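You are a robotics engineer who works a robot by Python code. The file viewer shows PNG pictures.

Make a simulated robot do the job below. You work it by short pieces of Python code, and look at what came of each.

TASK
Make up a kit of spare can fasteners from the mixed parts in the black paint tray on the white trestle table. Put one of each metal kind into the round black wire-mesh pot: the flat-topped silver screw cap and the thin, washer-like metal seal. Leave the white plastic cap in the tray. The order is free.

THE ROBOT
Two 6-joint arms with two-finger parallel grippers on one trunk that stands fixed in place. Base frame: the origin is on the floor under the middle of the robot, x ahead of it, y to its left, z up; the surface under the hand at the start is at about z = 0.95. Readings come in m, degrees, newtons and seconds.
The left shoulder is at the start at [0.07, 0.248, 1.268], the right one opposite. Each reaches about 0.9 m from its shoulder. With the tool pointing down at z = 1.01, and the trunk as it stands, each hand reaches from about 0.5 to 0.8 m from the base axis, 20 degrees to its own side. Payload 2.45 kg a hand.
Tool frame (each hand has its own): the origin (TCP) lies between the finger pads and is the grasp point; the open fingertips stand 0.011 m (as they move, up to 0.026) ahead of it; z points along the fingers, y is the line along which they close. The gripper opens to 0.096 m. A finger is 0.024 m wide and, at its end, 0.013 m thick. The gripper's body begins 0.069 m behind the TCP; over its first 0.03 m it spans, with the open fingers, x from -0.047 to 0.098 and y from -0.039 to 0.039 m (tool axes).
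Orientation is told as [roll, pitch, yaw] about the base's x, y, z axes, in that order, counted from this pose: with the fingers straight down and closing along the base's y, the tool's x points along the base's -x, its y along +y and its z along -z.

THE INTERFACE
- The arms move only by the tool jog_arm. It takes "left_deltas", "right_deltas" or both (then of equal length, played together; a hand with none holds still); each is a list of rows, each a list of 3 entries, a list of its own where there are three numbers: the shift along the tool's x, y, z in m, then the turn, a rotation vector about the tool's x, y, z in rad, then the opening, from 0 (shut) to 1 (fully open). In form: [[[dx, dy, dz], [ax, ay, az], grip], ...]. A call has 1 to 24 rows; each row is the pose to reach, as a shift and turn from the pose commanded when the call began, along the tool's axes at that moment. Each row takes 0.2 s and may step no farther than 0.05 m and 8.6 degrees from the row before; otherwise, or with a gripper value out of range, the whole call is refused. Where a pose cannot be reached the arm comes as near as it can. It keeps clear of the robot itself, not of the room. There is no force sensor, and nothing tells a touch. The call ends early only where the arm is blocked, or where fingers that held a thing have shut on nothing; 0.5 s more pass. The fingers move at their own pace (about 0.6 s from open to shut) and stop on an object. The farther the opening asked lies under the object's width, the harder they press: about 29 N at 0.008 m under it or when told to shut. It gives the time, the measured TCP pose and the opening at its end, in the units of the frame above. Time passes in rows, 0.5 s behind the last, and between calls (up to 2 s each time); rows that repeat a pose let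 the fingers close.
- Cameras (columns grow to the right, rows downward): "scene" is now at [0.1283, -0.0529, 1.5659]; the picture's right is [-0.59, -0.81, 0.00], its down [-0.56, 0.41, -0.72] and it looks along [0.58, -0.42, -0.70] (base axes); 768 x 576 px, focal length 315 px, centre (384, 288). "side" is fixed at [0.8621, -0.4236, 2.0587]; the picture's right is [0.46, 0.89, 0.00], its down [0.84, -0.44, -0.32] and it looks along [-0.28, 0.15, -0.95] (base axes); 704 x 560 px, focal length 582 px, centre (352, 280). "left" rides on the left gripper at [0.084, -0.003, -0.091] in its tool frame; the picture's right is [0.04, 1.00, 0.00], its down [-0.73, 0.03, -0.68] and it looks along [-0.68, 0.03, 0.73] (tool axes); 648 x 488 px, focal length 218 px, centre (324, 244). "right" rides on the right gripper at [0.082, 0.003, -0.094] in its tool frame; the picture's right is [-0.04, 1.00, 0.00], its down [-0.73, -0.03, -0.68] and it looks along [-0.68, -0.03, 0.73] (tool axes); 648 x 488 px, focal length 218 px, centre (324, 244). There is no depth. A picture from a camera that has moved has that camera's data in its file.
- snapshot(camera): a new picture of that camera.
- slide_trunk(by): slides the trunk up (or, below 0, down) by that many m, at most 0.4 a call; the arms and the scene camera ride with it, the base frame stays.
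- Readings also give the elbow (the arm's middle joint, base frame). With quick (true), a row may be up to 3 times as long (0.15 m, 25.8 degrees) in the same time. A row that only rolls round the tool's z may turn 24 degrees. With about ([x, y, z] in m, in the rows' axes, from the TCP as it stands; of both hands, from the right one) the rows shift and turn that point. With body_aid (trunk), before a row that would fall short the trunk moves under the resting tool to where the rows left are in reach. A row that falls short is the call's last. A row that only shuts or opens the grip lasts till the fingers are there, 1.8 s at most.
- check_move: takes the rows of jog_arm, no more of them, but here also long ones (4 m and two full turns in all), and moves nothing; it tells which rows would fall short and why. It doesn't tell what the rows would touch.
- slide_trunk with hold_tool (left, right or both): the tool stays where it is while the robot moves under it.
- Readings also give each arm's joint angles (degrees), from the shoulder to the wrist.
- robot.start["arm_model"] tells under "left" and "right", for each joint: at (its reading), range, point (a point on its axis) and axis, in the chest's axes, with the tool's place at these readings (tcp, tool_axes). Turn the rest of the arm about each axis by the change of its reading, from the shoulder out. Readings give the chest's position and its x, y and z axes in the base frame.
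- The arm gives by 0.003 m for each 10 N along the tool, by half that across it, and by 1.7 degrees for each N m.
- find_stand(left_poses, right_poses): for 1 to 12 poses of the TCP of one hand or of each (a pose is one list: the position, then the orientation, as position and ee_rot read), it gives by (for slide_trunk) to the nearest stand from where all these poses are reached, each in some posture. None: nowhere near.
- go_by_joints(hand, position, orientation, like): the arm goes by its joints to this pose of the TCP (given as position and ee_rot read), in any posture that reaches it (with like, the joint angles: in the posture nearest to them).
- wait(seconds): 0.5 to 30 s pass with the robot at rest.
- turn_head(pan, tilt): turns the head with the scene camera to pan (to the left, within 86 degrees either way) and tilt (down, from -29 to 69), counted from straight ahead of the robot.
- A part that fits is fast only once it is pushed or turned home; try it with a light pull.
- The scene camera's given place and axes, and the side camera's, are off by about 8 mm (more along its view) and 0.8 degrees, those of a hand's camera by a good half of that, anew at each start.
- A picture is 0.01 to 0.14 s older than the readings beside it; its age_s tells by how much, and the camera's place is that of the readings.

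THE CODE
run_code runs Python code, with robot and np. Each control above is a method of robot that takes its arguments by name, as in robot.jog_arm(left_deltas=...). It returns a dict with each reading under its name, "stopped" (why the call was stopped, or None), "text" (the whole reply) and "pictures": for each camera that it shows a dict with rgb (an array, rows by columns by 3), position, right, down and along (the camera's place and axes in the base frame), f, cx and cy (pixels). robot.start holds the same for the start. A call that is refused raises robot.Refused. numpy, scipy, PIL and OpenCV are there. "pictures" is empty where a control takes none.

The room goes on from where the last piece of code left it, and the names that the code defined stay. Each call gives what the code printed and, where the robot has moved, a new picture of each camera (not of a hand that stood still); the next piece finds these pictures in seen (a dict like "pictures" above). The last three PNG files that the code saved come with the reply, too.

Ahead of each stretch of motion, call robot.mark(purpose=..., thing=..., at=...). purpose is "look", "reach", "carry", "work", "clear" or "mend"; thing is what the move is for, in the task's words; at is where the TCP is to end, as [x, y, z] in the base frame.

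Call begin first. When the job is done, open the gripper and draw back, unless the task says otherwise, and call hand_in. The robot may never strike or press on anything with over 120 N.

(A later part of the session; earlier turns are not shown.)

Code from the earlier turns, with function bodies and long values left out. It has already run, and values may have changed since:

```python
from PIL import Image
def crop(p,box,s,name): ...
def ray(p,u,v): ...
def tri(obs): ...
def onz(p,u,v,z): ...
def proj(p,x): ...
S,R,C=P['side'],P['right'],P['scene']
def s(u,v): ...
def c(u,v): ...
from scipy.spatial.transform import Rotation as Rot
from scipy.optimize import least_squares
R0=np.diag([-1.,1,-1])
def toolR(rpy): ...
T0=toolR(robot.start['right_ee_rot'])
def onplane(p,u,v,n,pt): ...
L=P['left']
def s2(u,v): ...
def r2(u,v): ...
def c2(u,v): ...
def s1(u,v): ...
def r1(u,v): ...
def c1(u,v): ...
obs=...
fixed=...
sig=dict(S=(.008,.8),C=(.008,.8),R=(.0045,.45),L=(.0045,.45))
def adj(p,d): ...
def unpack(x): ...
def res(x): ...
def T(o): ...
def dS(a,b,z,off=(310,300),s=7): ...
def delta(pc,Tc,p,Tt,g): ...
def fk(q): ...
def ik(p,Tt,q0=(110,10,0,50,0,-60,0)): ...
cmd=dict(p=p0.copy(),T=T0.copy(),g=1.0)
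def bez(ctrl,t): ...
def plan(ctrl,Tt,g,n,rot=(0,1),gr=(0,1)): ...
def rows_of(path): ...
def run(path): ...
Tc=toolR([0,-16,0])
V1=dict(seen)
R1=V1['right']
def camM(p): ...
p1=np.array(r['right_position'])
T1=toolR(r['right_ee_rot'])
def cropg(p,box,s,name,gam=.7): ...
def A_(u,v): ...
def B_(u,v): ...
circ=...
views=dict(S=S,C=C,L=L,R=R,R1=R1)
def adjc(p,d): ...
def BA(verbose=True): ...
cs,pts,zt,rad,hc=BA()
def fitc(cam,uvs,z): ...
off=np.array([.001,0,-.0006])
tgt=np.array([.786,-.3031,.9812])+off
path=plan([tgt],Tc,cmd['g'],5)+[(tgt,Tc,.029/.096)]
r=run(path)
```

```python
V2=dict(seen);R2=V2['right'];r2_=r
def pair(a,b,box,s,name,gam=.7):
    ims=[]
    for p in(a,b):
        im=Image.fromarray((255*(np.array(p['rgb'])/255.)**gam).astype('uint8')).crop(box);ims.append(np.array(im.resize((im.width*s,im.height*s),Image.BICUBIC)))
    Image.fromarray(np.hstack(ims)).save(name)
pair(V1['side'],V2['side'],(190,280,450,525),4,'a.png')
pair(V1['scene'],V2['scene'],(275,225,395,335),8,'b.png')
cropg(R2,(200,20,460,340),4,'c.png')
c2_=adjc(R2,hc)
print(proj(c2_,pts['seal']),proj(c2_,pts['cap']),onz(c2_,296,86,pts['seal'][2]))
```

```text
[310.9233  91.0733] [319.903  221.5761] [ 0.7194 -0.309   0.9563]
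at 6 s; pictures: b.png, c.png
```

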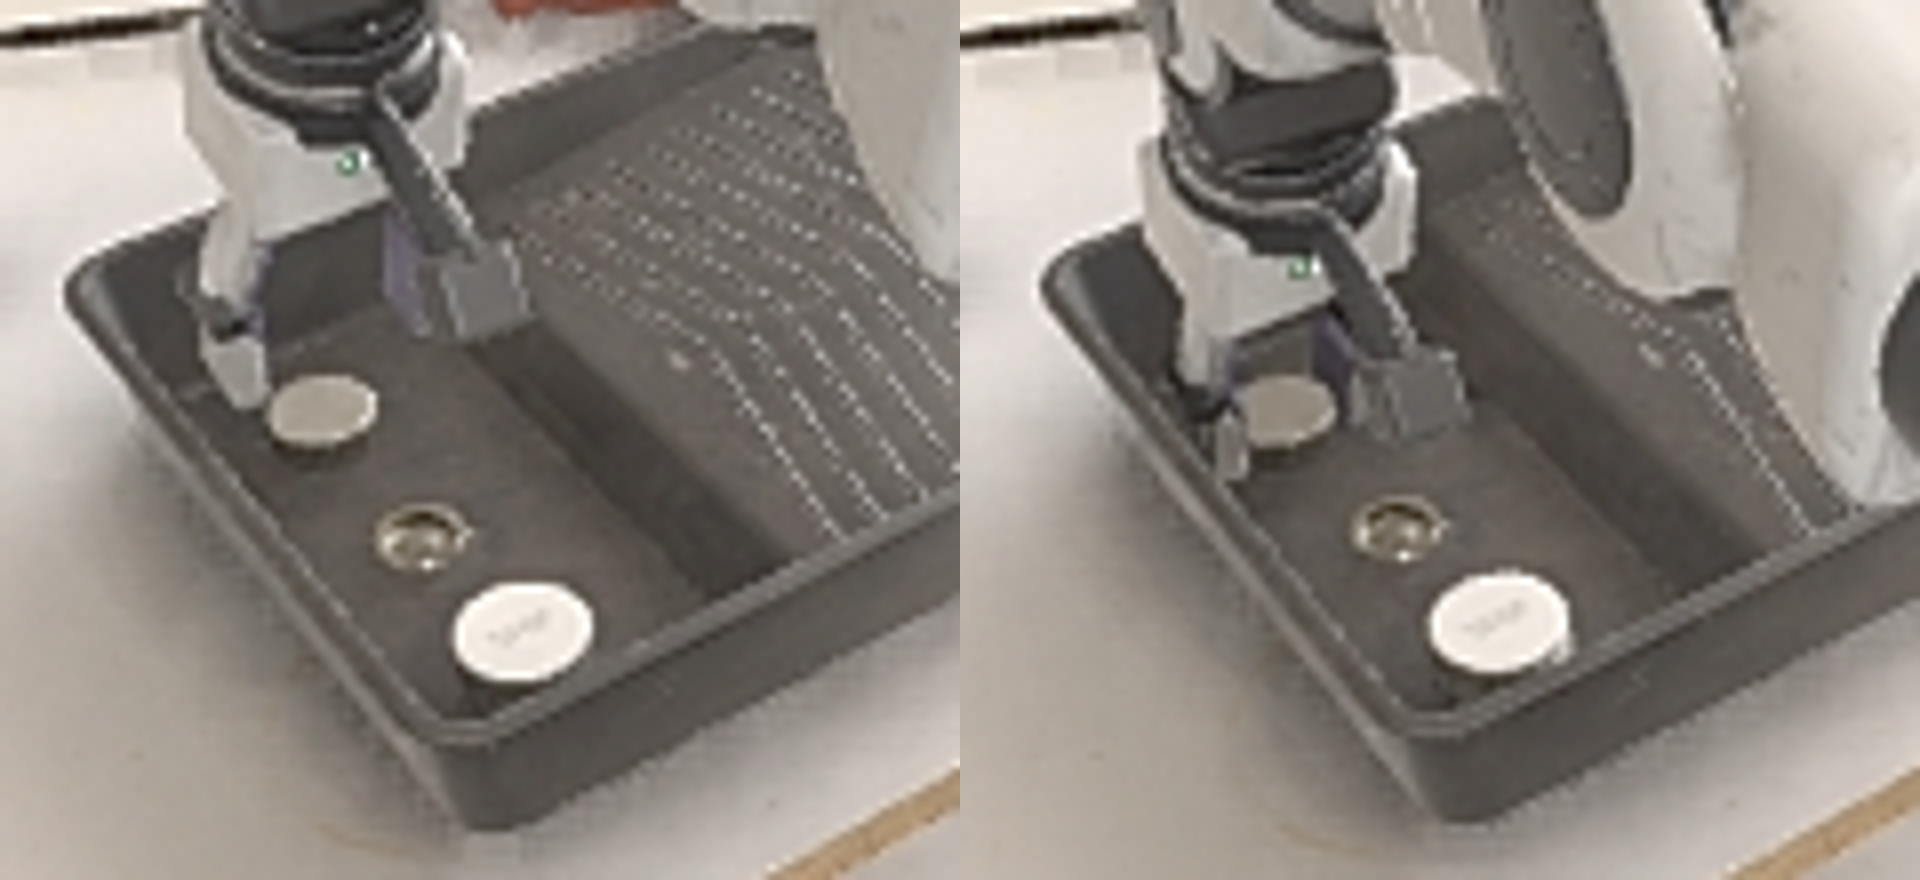

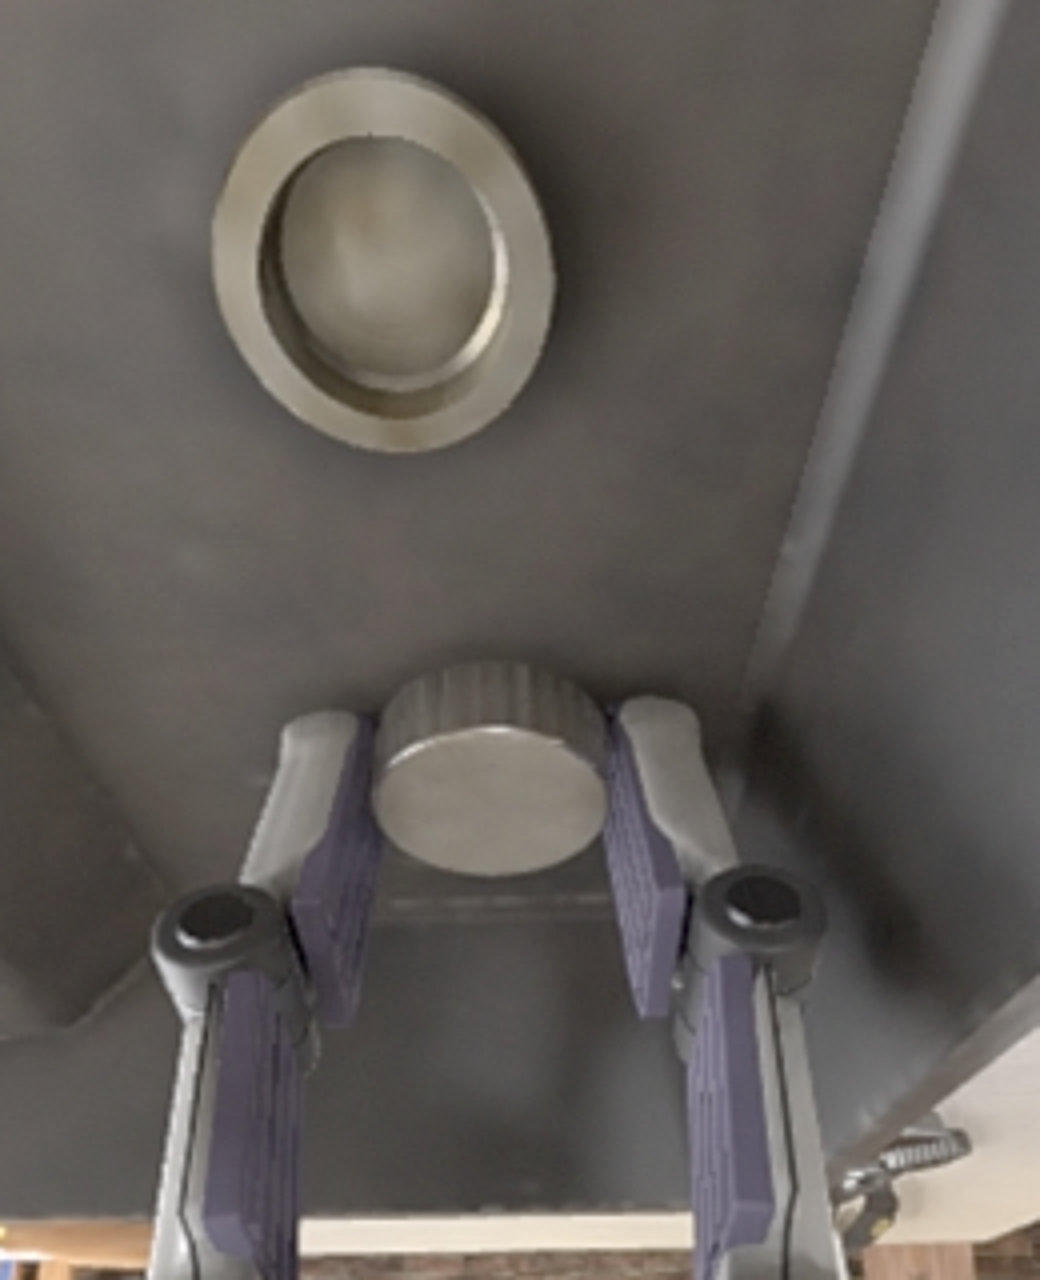

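```python
def D_(u,v):return (200+u/4,20+v/4)
p2=np.array(r['right_position']);T2=toolR(r['right_ee_rot'])
print(T2.T@(R2['position']-p2))
capuv=[D_(*x) for x in [(492,726),(560,740),(598,768),(609,798),(590,840),(545,868),(490,876),(430,865),(388,836),(372,800),(388,763),(430,736)]]
sealuv=[D_(*x) for x in [(372,67),(450,88),(515,155),(550,240),(555,300),(530,380),(470,437),(400,453),(320,432),(250,370),(215,280),(214,220),(240,150),(300,88)]]
for z in (.963,.965,.967,.969):print('cap',z,fitc(c2_,capuv,z),fitc(cs['R1'],circ['cap'][0][1],z))
for z in (.954,.956,.958,.960):print('seal',z,fitc(c2_,sealuv,z),fitc(cs['R1'],circ['seal'][0][1],z))
for z in (.965,.967):
    cc,rr,_=fitc(c2_,capuv,z);print(onplane(c2_,*D_(492,661),np.array([1.,0,0]),np.array([cc[0]-rr,0,0])))
for uv,x in [((375,714),.012),((607,706),.012),((325,710),.01),((655,696),.01),((283,735),.008),((698,715),.008)]:
    w=onplane(c2_,*D_(*uv),T2[:,0],p2+T2[:,0]*x);print(uv,T2.T@(w-p2),w)
cropg(R2,(255,170,395,260),10,'c.png',.8)
cropg(R2,(240,25,350,145),9,'b.png',.8)
pair(V1['side'],V2['side'],(190,280,450,525),3,'a.png')
```

```text
[ 0.081   0.0029 -0.094 ]
cap 0.963 (array([ 0.7947, -0.3021]), np.float64(0.019461416588952344), np.float64(0.00032062457777233967)) (array([ 0.7931, -0.3039]), np.float64(0.018994851993508057), np.float64(0.00026513037262844923))
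cap 0.965 (array([ 0.7921, -0.302 ]), np.float64(0.019008247159572427), np.float64(0.0003131586640608522)) (array([ 0.7912, -0.3038]), np.float64(0.01871469441455249), np.float64(0.00026121992977117176))
cap 0.967 (array([ 0.7894, -0.3019]), np.float64(0.018555077730188316), np.float64(0.00030569275034934135)) (array([ 0.7893, -0.3038]), np.float64(0.01843453683560018), np.float64(0.00025730948691391137))
cap 0.969 (array([ 0.7868, -0.3018]), np.float64(0.018101908300811966), np.float64(0.0002982268366378975)) (array([ 0.7873, -0.3037]), np.float64(0.01815437925663905), np.float64(0.0002533990440566612))
seal 0.954 (array([ 0.7229, -0.3094]), np.float64(0.016467189975027455), np.float64(0.0001633966461593543)) (array([ 0.7223, -0.3037]), np.float64(0.0161444462622353), np.float64(0.0003236201155801212))
seal 0.956 (array([ 0.722 , -0.3091]), np.float64(0.01612011130478688), np.float64(0.00015995273795398738)) (array([ 0.7215, -0.3036]), np.float64(0.015921150103909508), np.float64(0.000319144079214641))
seal 0.958 (array([ 0.7211, -0.3089]), np.float64(0.015773032634478094), np.float64(0.00015650882974844693)) (array([ 0.7207, -0.3036]), np.float64(0.01569785394556814), np.float64(0.0003146680428491731))
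seal 0.96 (array([ 0.7203, -0.3087]), np.float64(0.015425953964204445), np.float64(0.00015306492154306339)) (array([ 0.7198, -0.3035]), np.float64(0.015474557787232033), np.float64(0.0003101920064836893))
[ 0.773  -0.3011  0.9519]
[ 0.7709 -0.301   0.9543]
(375, 714) [ 0.012  -0.0173  0.0234] [ 0.7794 -0.3192  0.9557]
(607, 706) [0.012  0.018  0.0235] [ 0.7794 -0.2839  0.9556]
(325, 710) [ 0.01   -0.0261  0.0286] [ 0.7828 -0.328   0.9514]
(655, 696) [0.01   0.0262 0.0294] [ 0.783  -0.2757  0.9504]
(283, 735) [ 0.008  -0.0325  0.0248] [ 0.7837 -0.3344  0.9556]
(698, 715) [0.008  0.0328 0.0266] [ 0.7841 -0.2691  0.9536]
at 6 s; pictures: c.png, b.png, a.png
```

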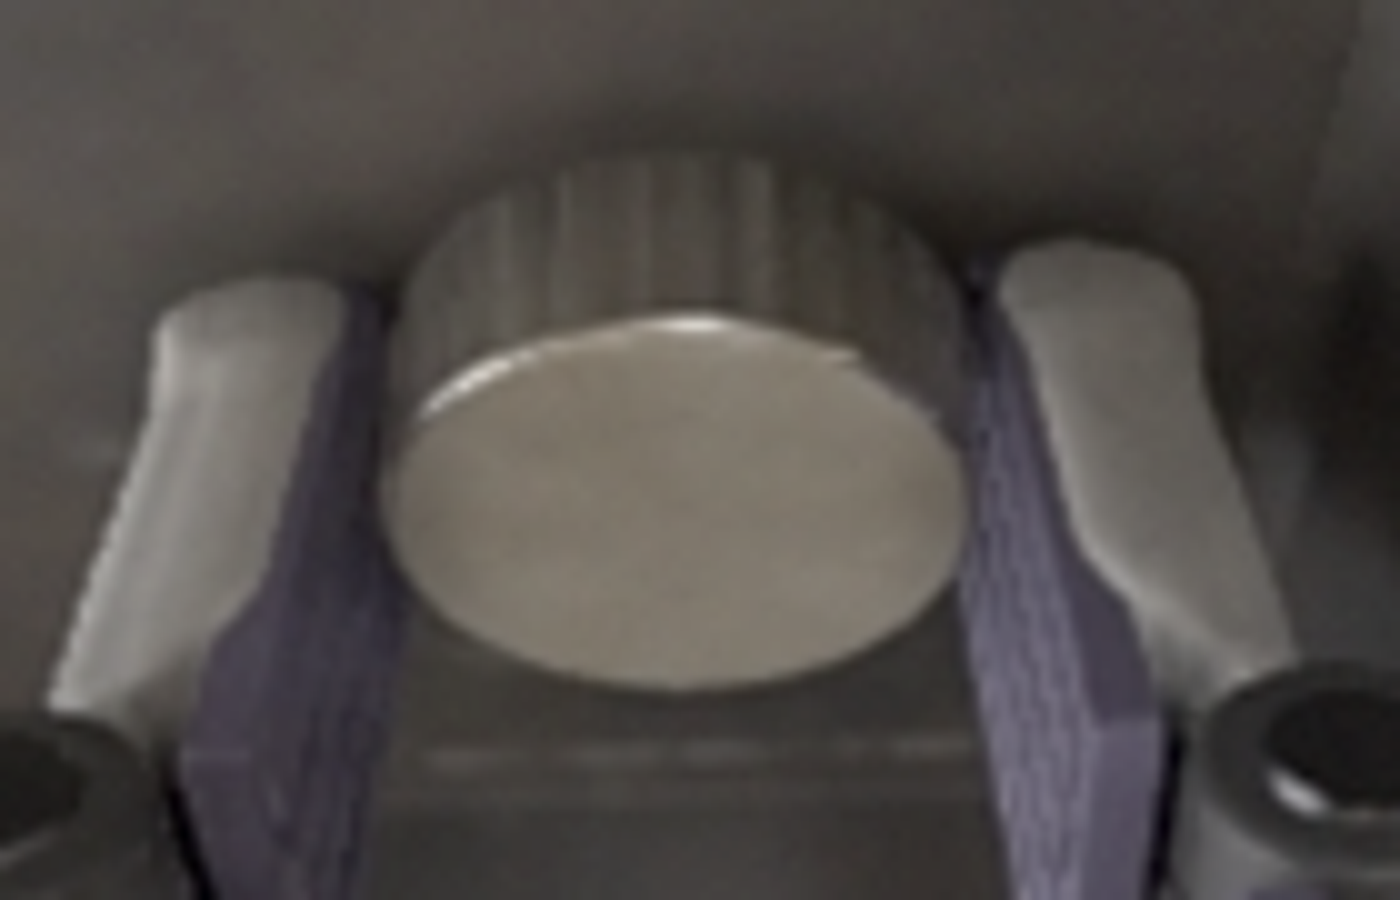

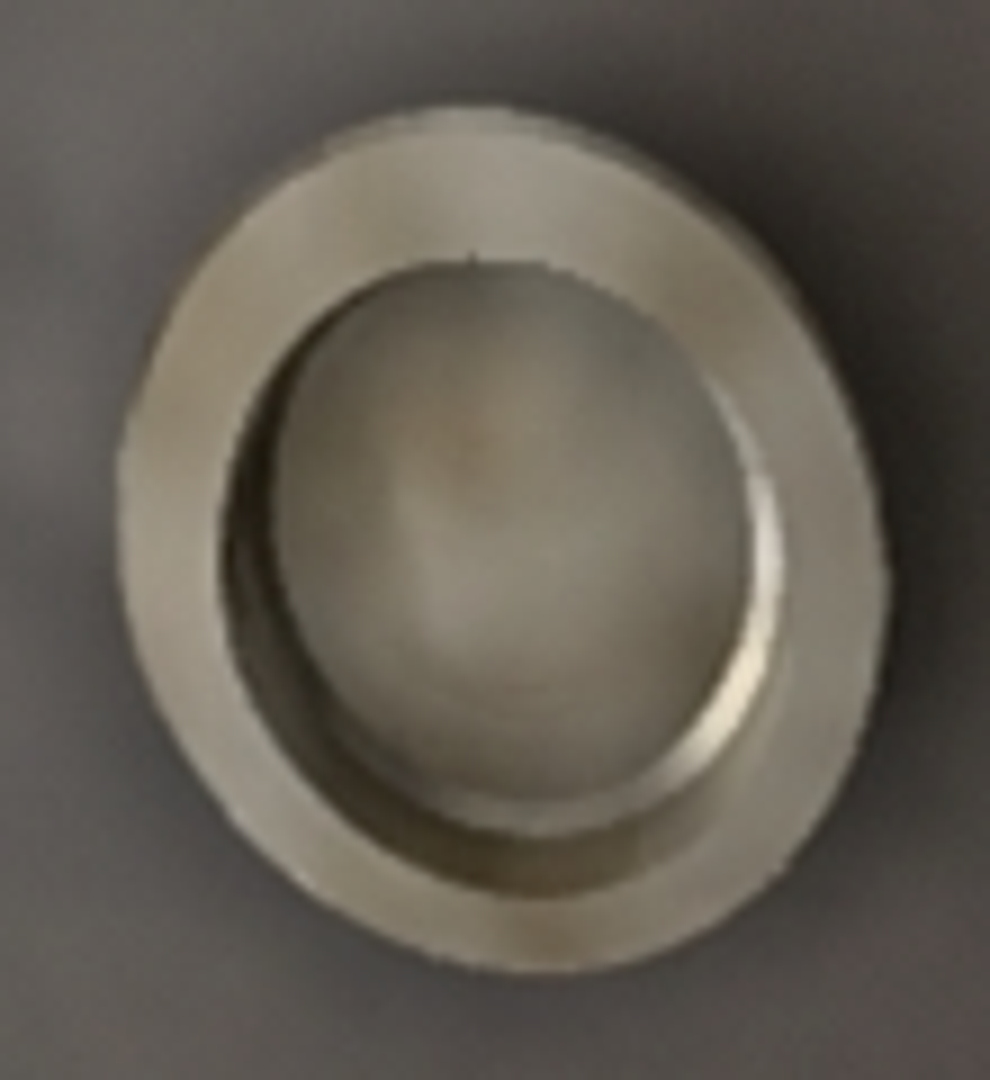

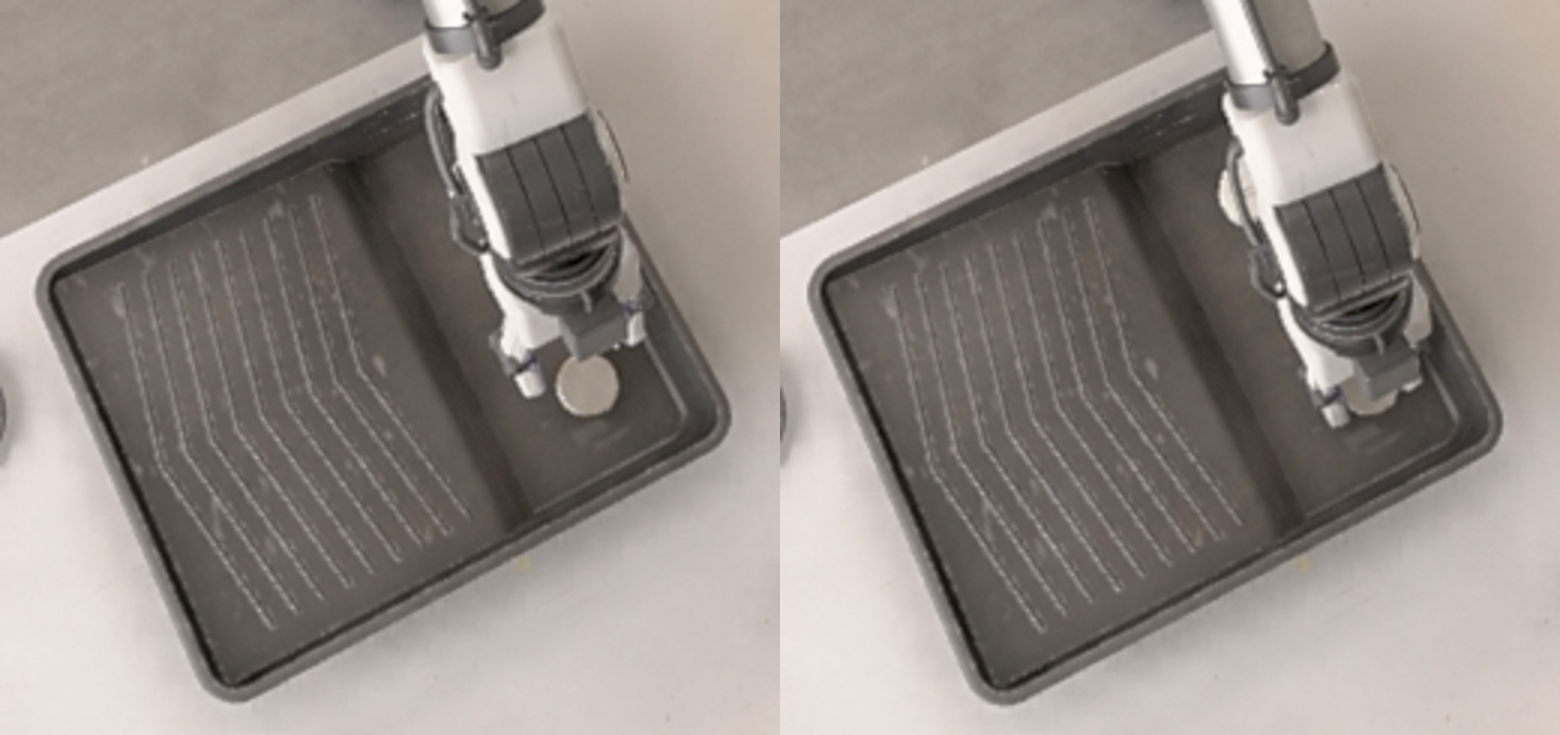

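```python
Tp=toolR([0,-8,-37])
potc=np.array([.6252,-.669,1.045])
hov=potc+[0,0,.03]-Tp[:,2]*.0216
path=plan([[.775,-.303,1.14],[.67,-.56,1.17],hov+off],Tp,cmd['g'],15,rot=(.15,.95))
for w in path:print(w[0],ik(w[0],w[1])[0])
ck=robot.check_move(right_deltas=rows_of(path))['text'];print(ck)
if 'every row' in ck:
    robot.mark(purpose='carry',thing='flat-topped silver screw cap',at=list(map(float,hov-[0,0,.05])))
    r=run(path)
```

```text
[ 0.7855 -0.3039  0.9957] [102.4   5.2  -0.   41.5   0.5 -44.9  -5.5]
[ 0.7822 -0.3081  1.0174] [105.6   5.6   0.   44.5   0.  -45.1  -5.7]
[ 0.776  -0.3187  1.0431] [109.5   6.8   0.   48.1  -0.6 -45.4  -6.3]
[ 0.7664 -0.3376  1.069 ] [113.3   8.5  -0.   51.1  -2.3 -46.6  -4.3]
[ 0.7539 -0.3643  1.0918] [116.7  11.1   0.   53.7  -4.7 -48.1  -1.6]
[ 0.7391 -0.397   1.1099] [119.6  14.3   0.   55.6  -7.6 -49.7   1. ]
[ 0.7232 -0.4335  1.1229] [121.9  18.    0.   56.6 -10.6 -51.4   3.4]
[ 0.7067 -0.4717  1.1308] [123.4  21.8  -0.   56.6 -13.6 -53.4   5.6]
[ 0.6904 -0.5101  1.1342] [124.2  25.6   0.   55.7 -16.3 -55.4   7.3]
[ 0.6747 -0.5471  1.1334] [124.2  29.2   0.   53.9 -18.3 -57.4   8.6]
[ 0.6603 -0.5813  1.129 ] [123.4  32.4  -0.   51.3 -19.6 -59.4   9.3]
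[ 0.6475 -0.6114  1.1217] [121.9  35.   -0.   48.1 -20.1 -61.2   9.5]
[ 0.637  -0.6363  1.1127] [119.9  37.   -0.   44.7 -19.8 -62.7   9.4]
[ 0.629  -0.6551  1.1034] [117.9  38.5  -0.   42.  -19.1 -63.5   8.3]
[ 0.6238 -0.6672  1.0958] [116.5  39.5  -0.   40.3 -18.4 -63.7   6.6]
every row is in reach
cmd [ 0.6238 -0.6672  1.0958] stopped None
time: 9.9
left_position: [0.5645, 0.246, 1.2663]
left_ee_rot: [0.0, 0.1, -0.1]
left_finger_gap: 0.0959
left_joint angles: [153.2, 0.1, 0.0, 90.3, -0.1, -62.7, 0.0]
left_elbow: [0.2691, 0.25, 1.5871]
right_position: [0.6217, -0.6671, 1.0946]
right_ee_rot: [-0.1, -7.7, -36.7]
right_finger_gap: 0.0372
right_joint angles: [119.0, 39.9, 0.0, 43.6, -20.4, -62.6, 7.7]
right_elbow: [0.338, -0.49, 1.3802]
right joints allow a turn about the tool's z of: [160.0, -180.0]
trunk travel left (down, up): [-0.752, 0.088]
chest position: [0.0052, -0.0025, 1.2678]
chest axes: [[1.0, 0.0, -0.004], [0.0, 1.0, 0.0016], [0.004, -0.0016, 1.0]]
head pan, tilt: [-36.2, 44.1]
at 10 s; pictures: scene, right, side
```

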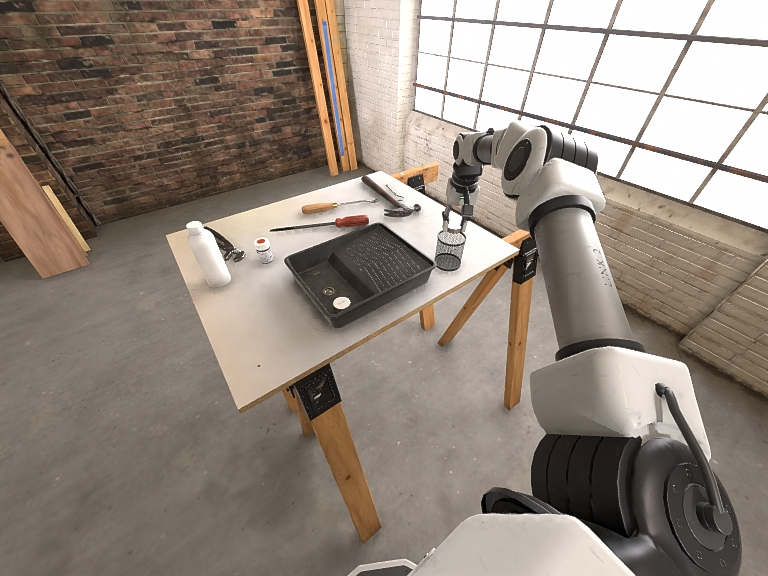

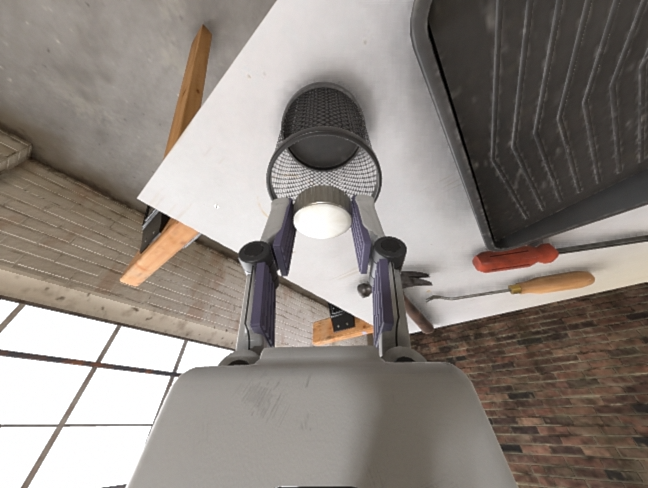

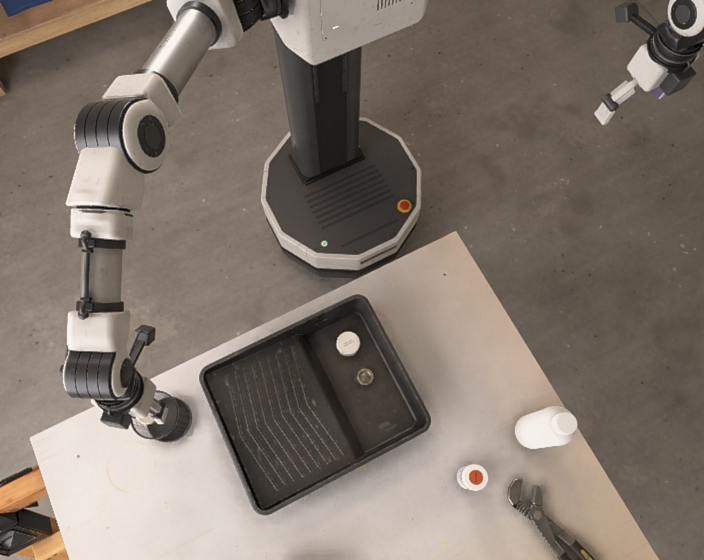

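```python
V3=dict(seen);R3=V3['right'];p3=np.array(r['right_position']);T3=toolR(r['right_ee_rot'])
print(T3.T@(R3['position']-p3))
cropg(R3,(250,70,400,250),7,'a.png',.8)
cropg(V3['scene'],(420,190,490,280),11,'b.png',.9)
```

```text
[ 0.0809  0.0056 -0.0936]
at 10 s; pictures: a.png, b.png
```

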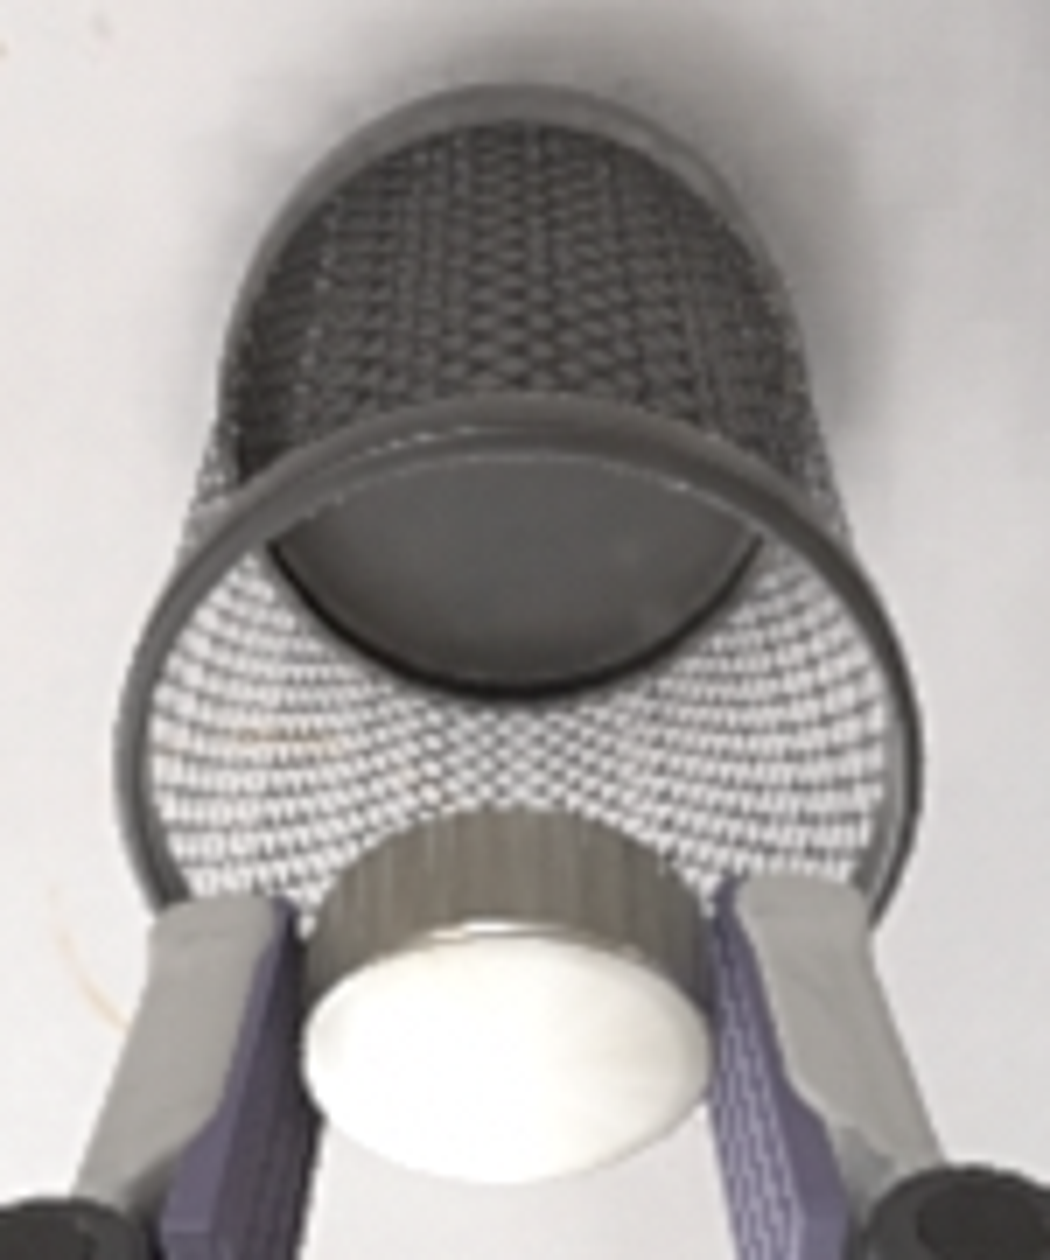

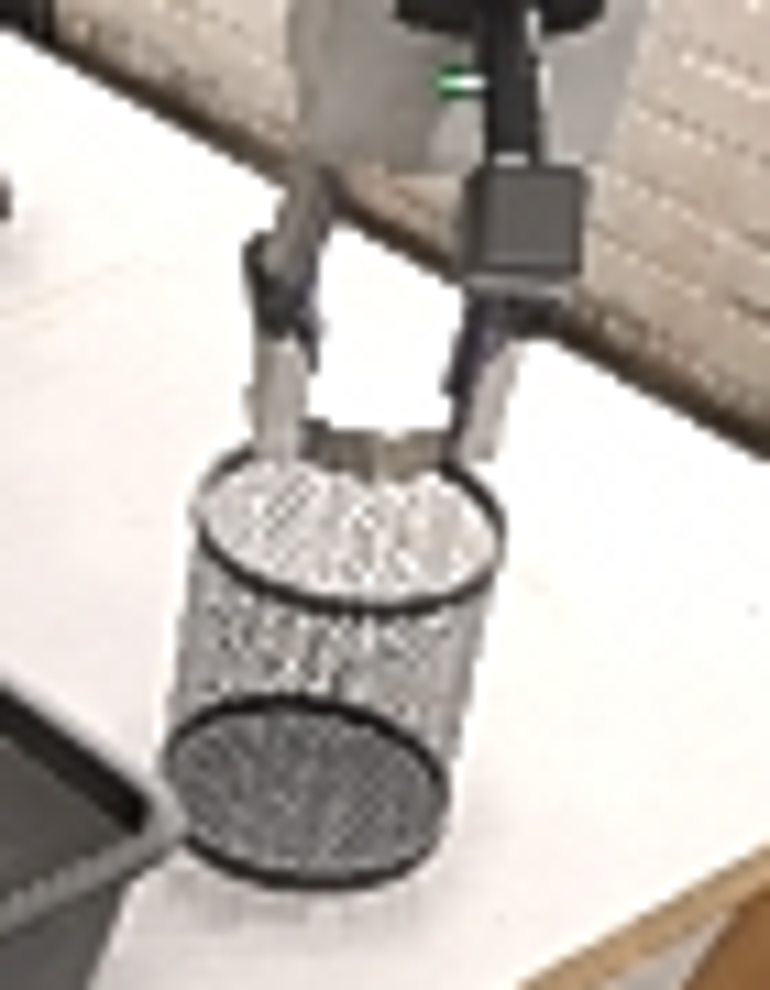

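```python
def E_(u,v):return (250+u/7,70+v/7)
c3=adjc(R3,hc)
inner=[E_(*x) for x in [(530,453),(620,465),(700,494),(780,545),(840,615),(878,690),(886,750),(876,820),(430,463),(340,497),(260,552),(195,625),(158,705),(151,770),(165,850)]]
outer=[E_(*x) for x in [(530,391),(640,408),(760,468),(850,555),(905,660),(924,760),(910,860),(400,412),(280,468),(180,570),(128,680),(113,770),(128,870)]]
bot=[E_(*x) for x in [(520,83),(620,100),(710,155),(780,255),(400,107),(310,175),(245,280)]]
capuv3=[E_(*x) for x in [(505,922),(620,945),(690,995),(711,1045),(680,1120),(600,1170),(505,1184),(400,1165),(330,1115),(303,1055),(330,990),(400,942)]]
Mt=T0.T@camM(R);T3b=camM(R3)@Mt.T;p3b=R3['position']-T3b@np.array([.0813,.0027,-.0933]);print(p3b,p3,Rot.from_matrix(T3b@R0.T).as_euler('xyz',degrees=True))
for z in (1.041,1.044,1.047,1.05):print(z,fitc(c3,inner,z),fitc(c3,outer,z-.002))
print(fitc(c3,bot+[E_(520,703),E_(370,665),E_(670,660)],.953))
print('finger mid tip',p3b+T3b[:,2]*.024)
for uv,x in [((300,905),.012),((712,890),.012),((152,925),.008),((868,900),.008),((78,1185),.008),((945,1165),.008),((152,925),.0),((868,900),.0),((78,1185),.0),((945,1165),.0),((152,925),-.006),((868,900),-.006),((78,1185),-.006),((945,1165),-.006)]:
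    w=onplane(c3,*E_(*uv),T3b[:,0],p3b+T3b[:,0]*x);print(uv,T3b.T@(w-p3b))
for z in (1.044,1.047):
    cc=fitc(c3,inner,z)[0];print('pot in tool',T3b.T@(np.r_[cc,z]-p3b))
sn=robot.snapshot(camera='right');print(sn['text'])
```

```text
[ 0.6239 -0.6651  1.0952] [ 0.6217 -0.6671  1.0946] [ -0.0215  -7.8704 -36.7559]
1.041 (array([ 0.6279, -0.6673]), np.float64(0.038078387760465765), np.float64(0.0001864818848672485)) (array([ 0.6287, -0.668 ]), np.float64(0.04273108760423485), np.float64(0.000549108516463572))
1.044 (array([ 0.6262, -0.666 ]), np.float64(0.03723092762252615), np.float64(0.00018233160505846935)) (array([ 0.627 , -0.6666]), np.float64(0.04179398243832274), np.float64(0.0005370664071638607))
1.047 (array([ 0.6245, -0.6646]), np.float64(0.036383467484585416), np.float64(0.00017818132524969254)) (array([ 0.6253, -0.6653]), np.float64(0.04085687727239782), np.float64(0.0005250242978641248))
1.05 (array([ 0.6228, -0.6633]), np.float64(0.03553600734663566), np.float64(0.00017403104544092284)) (array([ 0.6236, -0.664 ]), np.float64(0.039919772106487006), np.float64(0.0005129821885643815))
(array([ 0.627 , -0.6661]), np.float64(0.041667616354822495), np.float64(0.00024096654917085865))
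finger mid tip [ 0.6265 -0.6671  1.0714]
(300, 905) [ 0.012  -0.0182  0.024 ]
(712, 890) [0.012  0.0177 0.0241]
(152, 925) [ 0.008  -0.0328  0.0282]
(868, 900) [0.008  0.0323 0.0282]
(78, 1185) [ 0.008  -0.0319 -0.0079]
(945, 1165) [ 0.008   0.0316 -0.0086]
(152, 925) [ 0.     -0.0368  0.0415]
(868, 900) [0.     0.0355 0.0414]
(78, 1185) [ 0.     -0.0358  0.0014]
(945, 1165) [-0.      0.0347  0.0006]
(152, 925) [-0.006  -0.0398  0.0514]
(868, 900) [-0.006   0.0378  0.0514]
(78, 1185) [-0.006  -0.0387  0.0084]
(945, 1165) [-0.006   0.037   0.0075]
pot in tool [0.0047 0.0007 0.051 ]
pot in tool [0.0064 0.0008 0.0478]
taken
at 10 s; pictures: none, as the robot has not moved
```

```python
hov_cmd=cmd['p'].copy()
low=cmd['p']+np.array([.0013,-.0001,-.055])
r=run(plan([low],Tp,cmd['g'],5))
if not r['stopped']:
    robot.mark(purpose='clear',thing='flat-topped silver screw cap',at=list(map(float,low)))
    r=run([(low,Tp,.0418/.096)])
```

```text
cmd [ 0.6251 -0.6673  1.0408] stopped None
time: 11.3
left_position: [0.5646, 0.246, 1.2662]
left_ee_rot: [0.0, 0.1, -0.1]
left_finger_gap: 0.0959
left_joint angles: [153.2, 0.1, 0.0, 90.4, -0.1, -62.7, 0.0]
left_elbow: [0.2691, 0.25, 1.5871]
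right_position: [0.624, -0.6658, 1.0402]
right_ee_rot: [0.0, -7.9, -36.6]
right_finger_gap: 0.0372
right_joint angles: [113.4, 40.1, 0.0, 44.4, -17.4, -56.6, 6.7]
right_elbow: [0.3461, -0.4891, 1.3561]
right joints allow a turn about the tool's z of: [160.0, -170.0]
trunk travel left (down, up): [-0.752, 0.088]
chest position: [0.0055, -0.0025, 1.2678]
chest axes: [[1.0, 0.0, -0.0042], [0.0, 1.0, 0.0016], [0.0042, -0.0016, 1.0]]
head pan, tilt: [-36.2, 44.1]
cmd [ 0.6251 -0.6673  1.0408] stopped None
time: 12.0
left_position: [0.5647, 0.2458, 1.2662]
left_ee_rot: [0.0, 0.1, -0.1]
left_finger_gap: 0.0959
left_joint angles: [153.2, 0.1, 0.0, 90.3, -0.1, -62.7, 0.0]
left_elbow: [0.2691, 0.25, 1.5871]
right_position: [0.6247, -0.6684, 1.04]
right_ee_rot: [0.1, -7.9, -37.0]
right_finger_gap: 0.04
right_joint angles: [113.2, 40.0, 0.0, 43.9, -17.1, -57.1, 6.7]
right_elbow: [0.3488, -0.4911, 1.3525]
right joints allow a turn about the tool's z of: [160.0, -170.0]
trunk travel left (down, up): [-0.752, 0.088]
chest position: [0.0055, -0.0027, 1.2677]
chest axes: [[1.0, 0.0, -0.0043], [0.0, 1.0, 0.0018], [0.0043, -0.0018, 1.0]]
head pan, tilt: [-36.2, 44.1]
at 12 s; pictures: scene, right, side
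```

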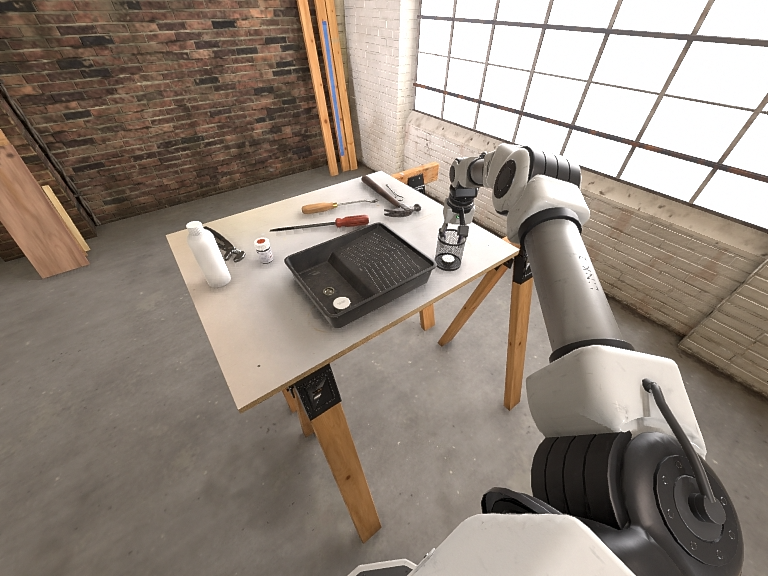

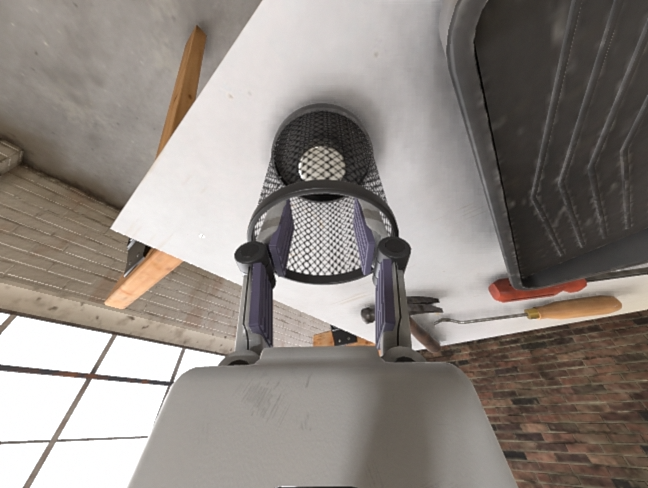

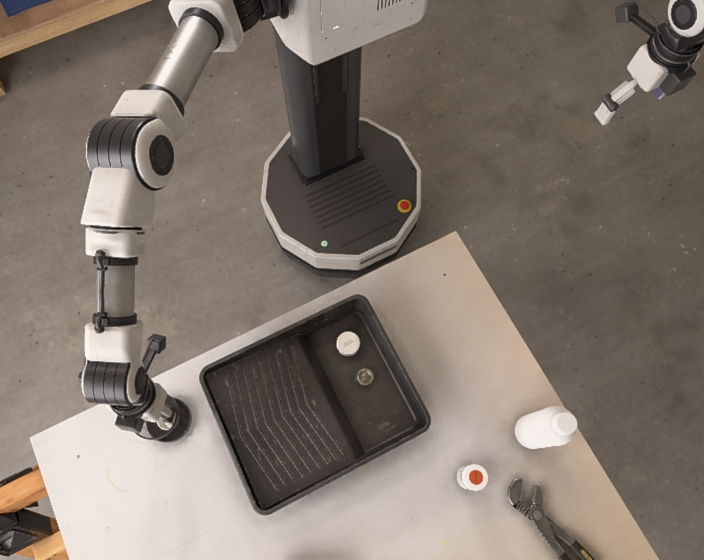

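```python
V4=dict(seen);R4=V4['right']
sn=robot.snapshot(camera='right');print({k:v for k,v in sn.items() if k!='pictures'})
pair(R3,R4,(225,160,425,300),5,'a.png',.8)
cropg(sn['pictures']['right'],(225,90,425,300),6,'b.png',.8)
print(R4['position'],sn['pictures']['right']['position'])
```

```text
{'stopped': None, 'text': 'taken', 'taken': ''}
[ 0.5505 -0.6075  1.1226] [ 0.5505 -0.6075  1.1226]
at 12 s; pictures: a.png, b.png
```

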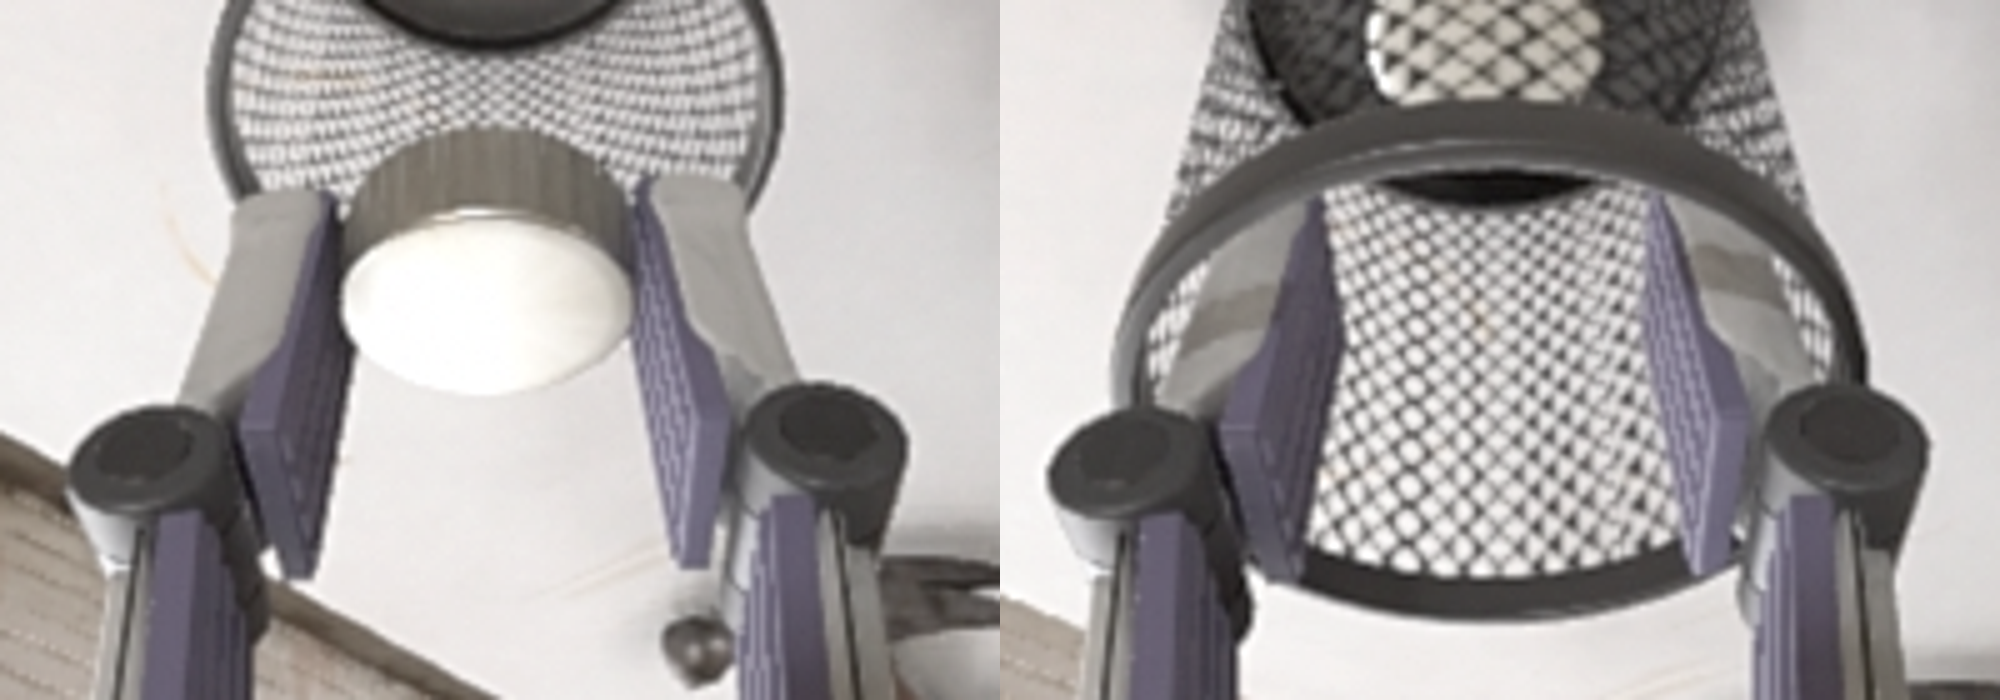

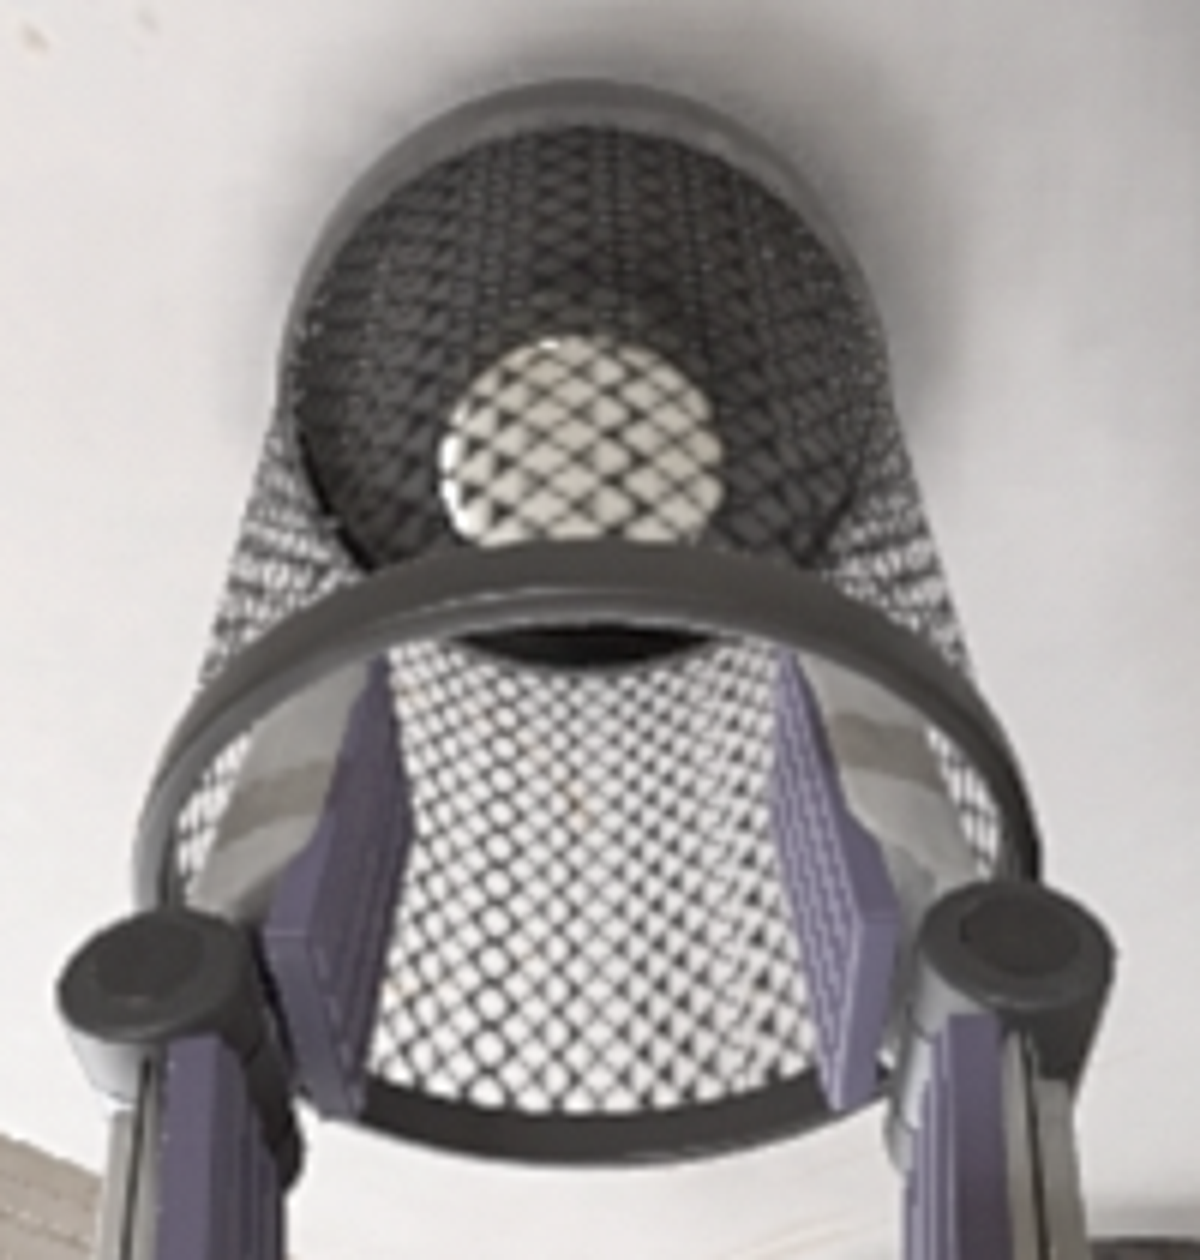

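```python
up=cmd['p']+np.array([-.002,.0015,.055])
robot.mark(purpose='clear',thing='round black wire-mesh pot',at=list(map(float,up)))
r=run(plan([up],Tp,cmd['g'],4))
```

```text
cmd [ 0.6231 -0.6658  1.0958] stopped None
time: 13.2
left_position: [0.5644, 0.246, 1.2663]
left_ee_rot: [0.0, 0.1, -0.1]
left_finger_gap: 0.0959
left_joint angles: [153.2, 0.1, 0.0, 90.3, -0.1, -62.7, 0.0]
left_elbow: [0.2691, 0.25, 1.5871]
right_position: [0.621, -0.6664, 1.095]
right_ee_rot: [0.1, -7.9, -37.0]
right_finger_gap: 0.04
right_joint angles: [119.8, 40.2, 0.0, 45.0, -21.1, -61.8, 8.3]
right_elbow: [0.3351, -0.4904, 1.3845]
right joints allow a turn about the tool's z of: [160.0, -180.0]
trunk travel left (down, up): [-0.752, 0.088]
chest position: [0.0051, -0.0025, 1.2678]
chest axes: [[1.0, 0.0, -0.004], [0.0, 1.0, 0.0016], [0.004, -0.0016, 1.0]]
head pan, tilt: [-36.2, 44.1]
at 13 s; pictures: scene, right, side
```

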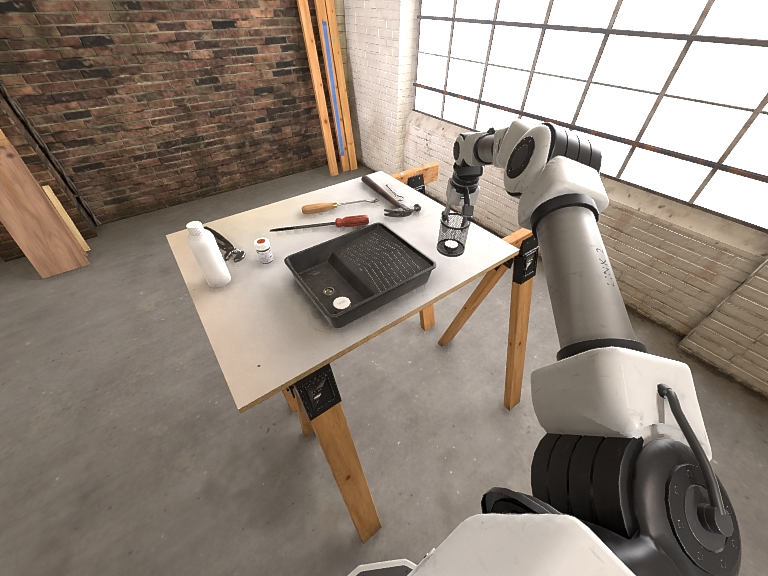

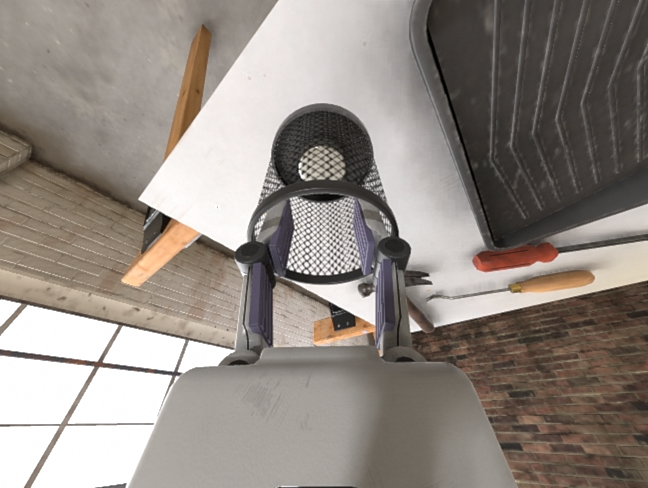

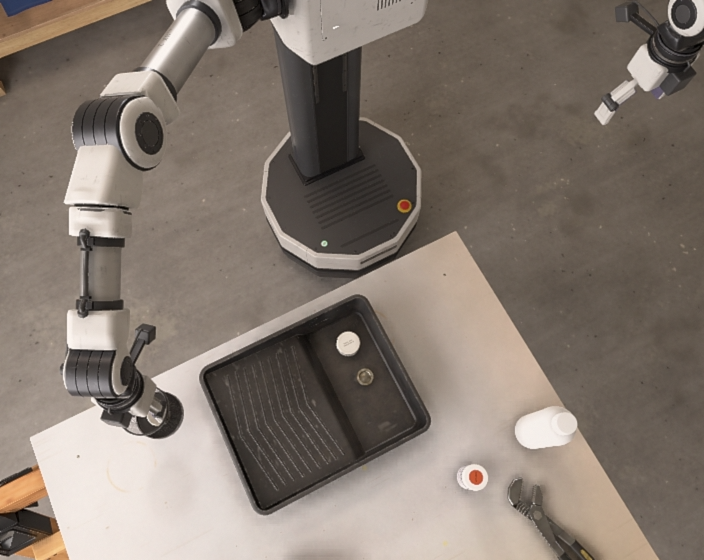

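```python
robot.mark(purpose='mend',thing='round black wire-mesh pot',at=list(map(float,low)))
r=run(plan([low],Tp,cmd['g'],7))
r=run([(low,Tp,.030/.096)])
```

```text
cmd [ 0.6251 -0.6673  1.0408] stopped None
time: 15.1
left_position: [0.5646, 0.246, 1.2663]
left_ee_rot: [0.0, 0.1, -0.1]
left_finger_gap: 0.0959
left_joint angles: [153.2, 0.1, 0.0, 90.4, -0.1, -62.7, 0.0]
left_elbow: [0.2691, 0.25, 1.5871]
right_position: [0.6237, -0.6664, 1.0403]
right_ee_rot: [0.1, -7.9, -37.0]
right_finger_gap: 0.04
right_joint angles: [113.4, 40.1, 0.0, 44.3, -17.3, -56.9, 6.8]
right_elbow: [0.3488, -0.4902, 1.3549]
right joints allow a turn about the tool's z of: [160.0, -170.0]
trunk travel left (down, up): [-0.752, 0.088]
chest position: [0.0054, -0.0026, 1.2678]
chest axes: [[1.0, 0.0, -0.0042], [0.0, 1.0, 0.0017], [0.0042, -0.0017, 1.0]]
head pan, tilt: [-36.2, 44.1]
cmd [ 0.6251 -0.6673  1.0408] stopped None
time: 15.7
left_position: [0.5645, 0.2461, 1.2663]
left_ee_rot: [-0.1, 0.1, -0.1]
left_finger_gap: 0.0959
left_joint angles: [153.2, 0.1, 0.0, 90.3, -0.1, -62.7, 0.0]
left_elbow: [0.2691, 0.25, 1.5871]
right_position: [0.6242, -0.6661, 1.0413]
right_ee_rot: [0.2, -8.0, -36.8]
right_finger_gap: 0.0296
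right_joint angles: [113.5, 40.1, 0.0, 44.3, -17.3, -56.9, 6.8]
right_elbow: [0.3465, -0.4913, 1.3518]
right joints allow a turn about the tool's z of: [160.0, -170.0]
trunk travel left (down, up): [-0.752, 0.088]
chest position: [0.0052, -0.0024, 1.2678]
chest axes: [[1.0, 0.0, -0.004], [0.0, 1.0, 0.0015], [0.004, -0.0015, 1.0]]
head pan, tilt: [-36.2, 44.1]
at 16 s; pictures: scene, right, side
```

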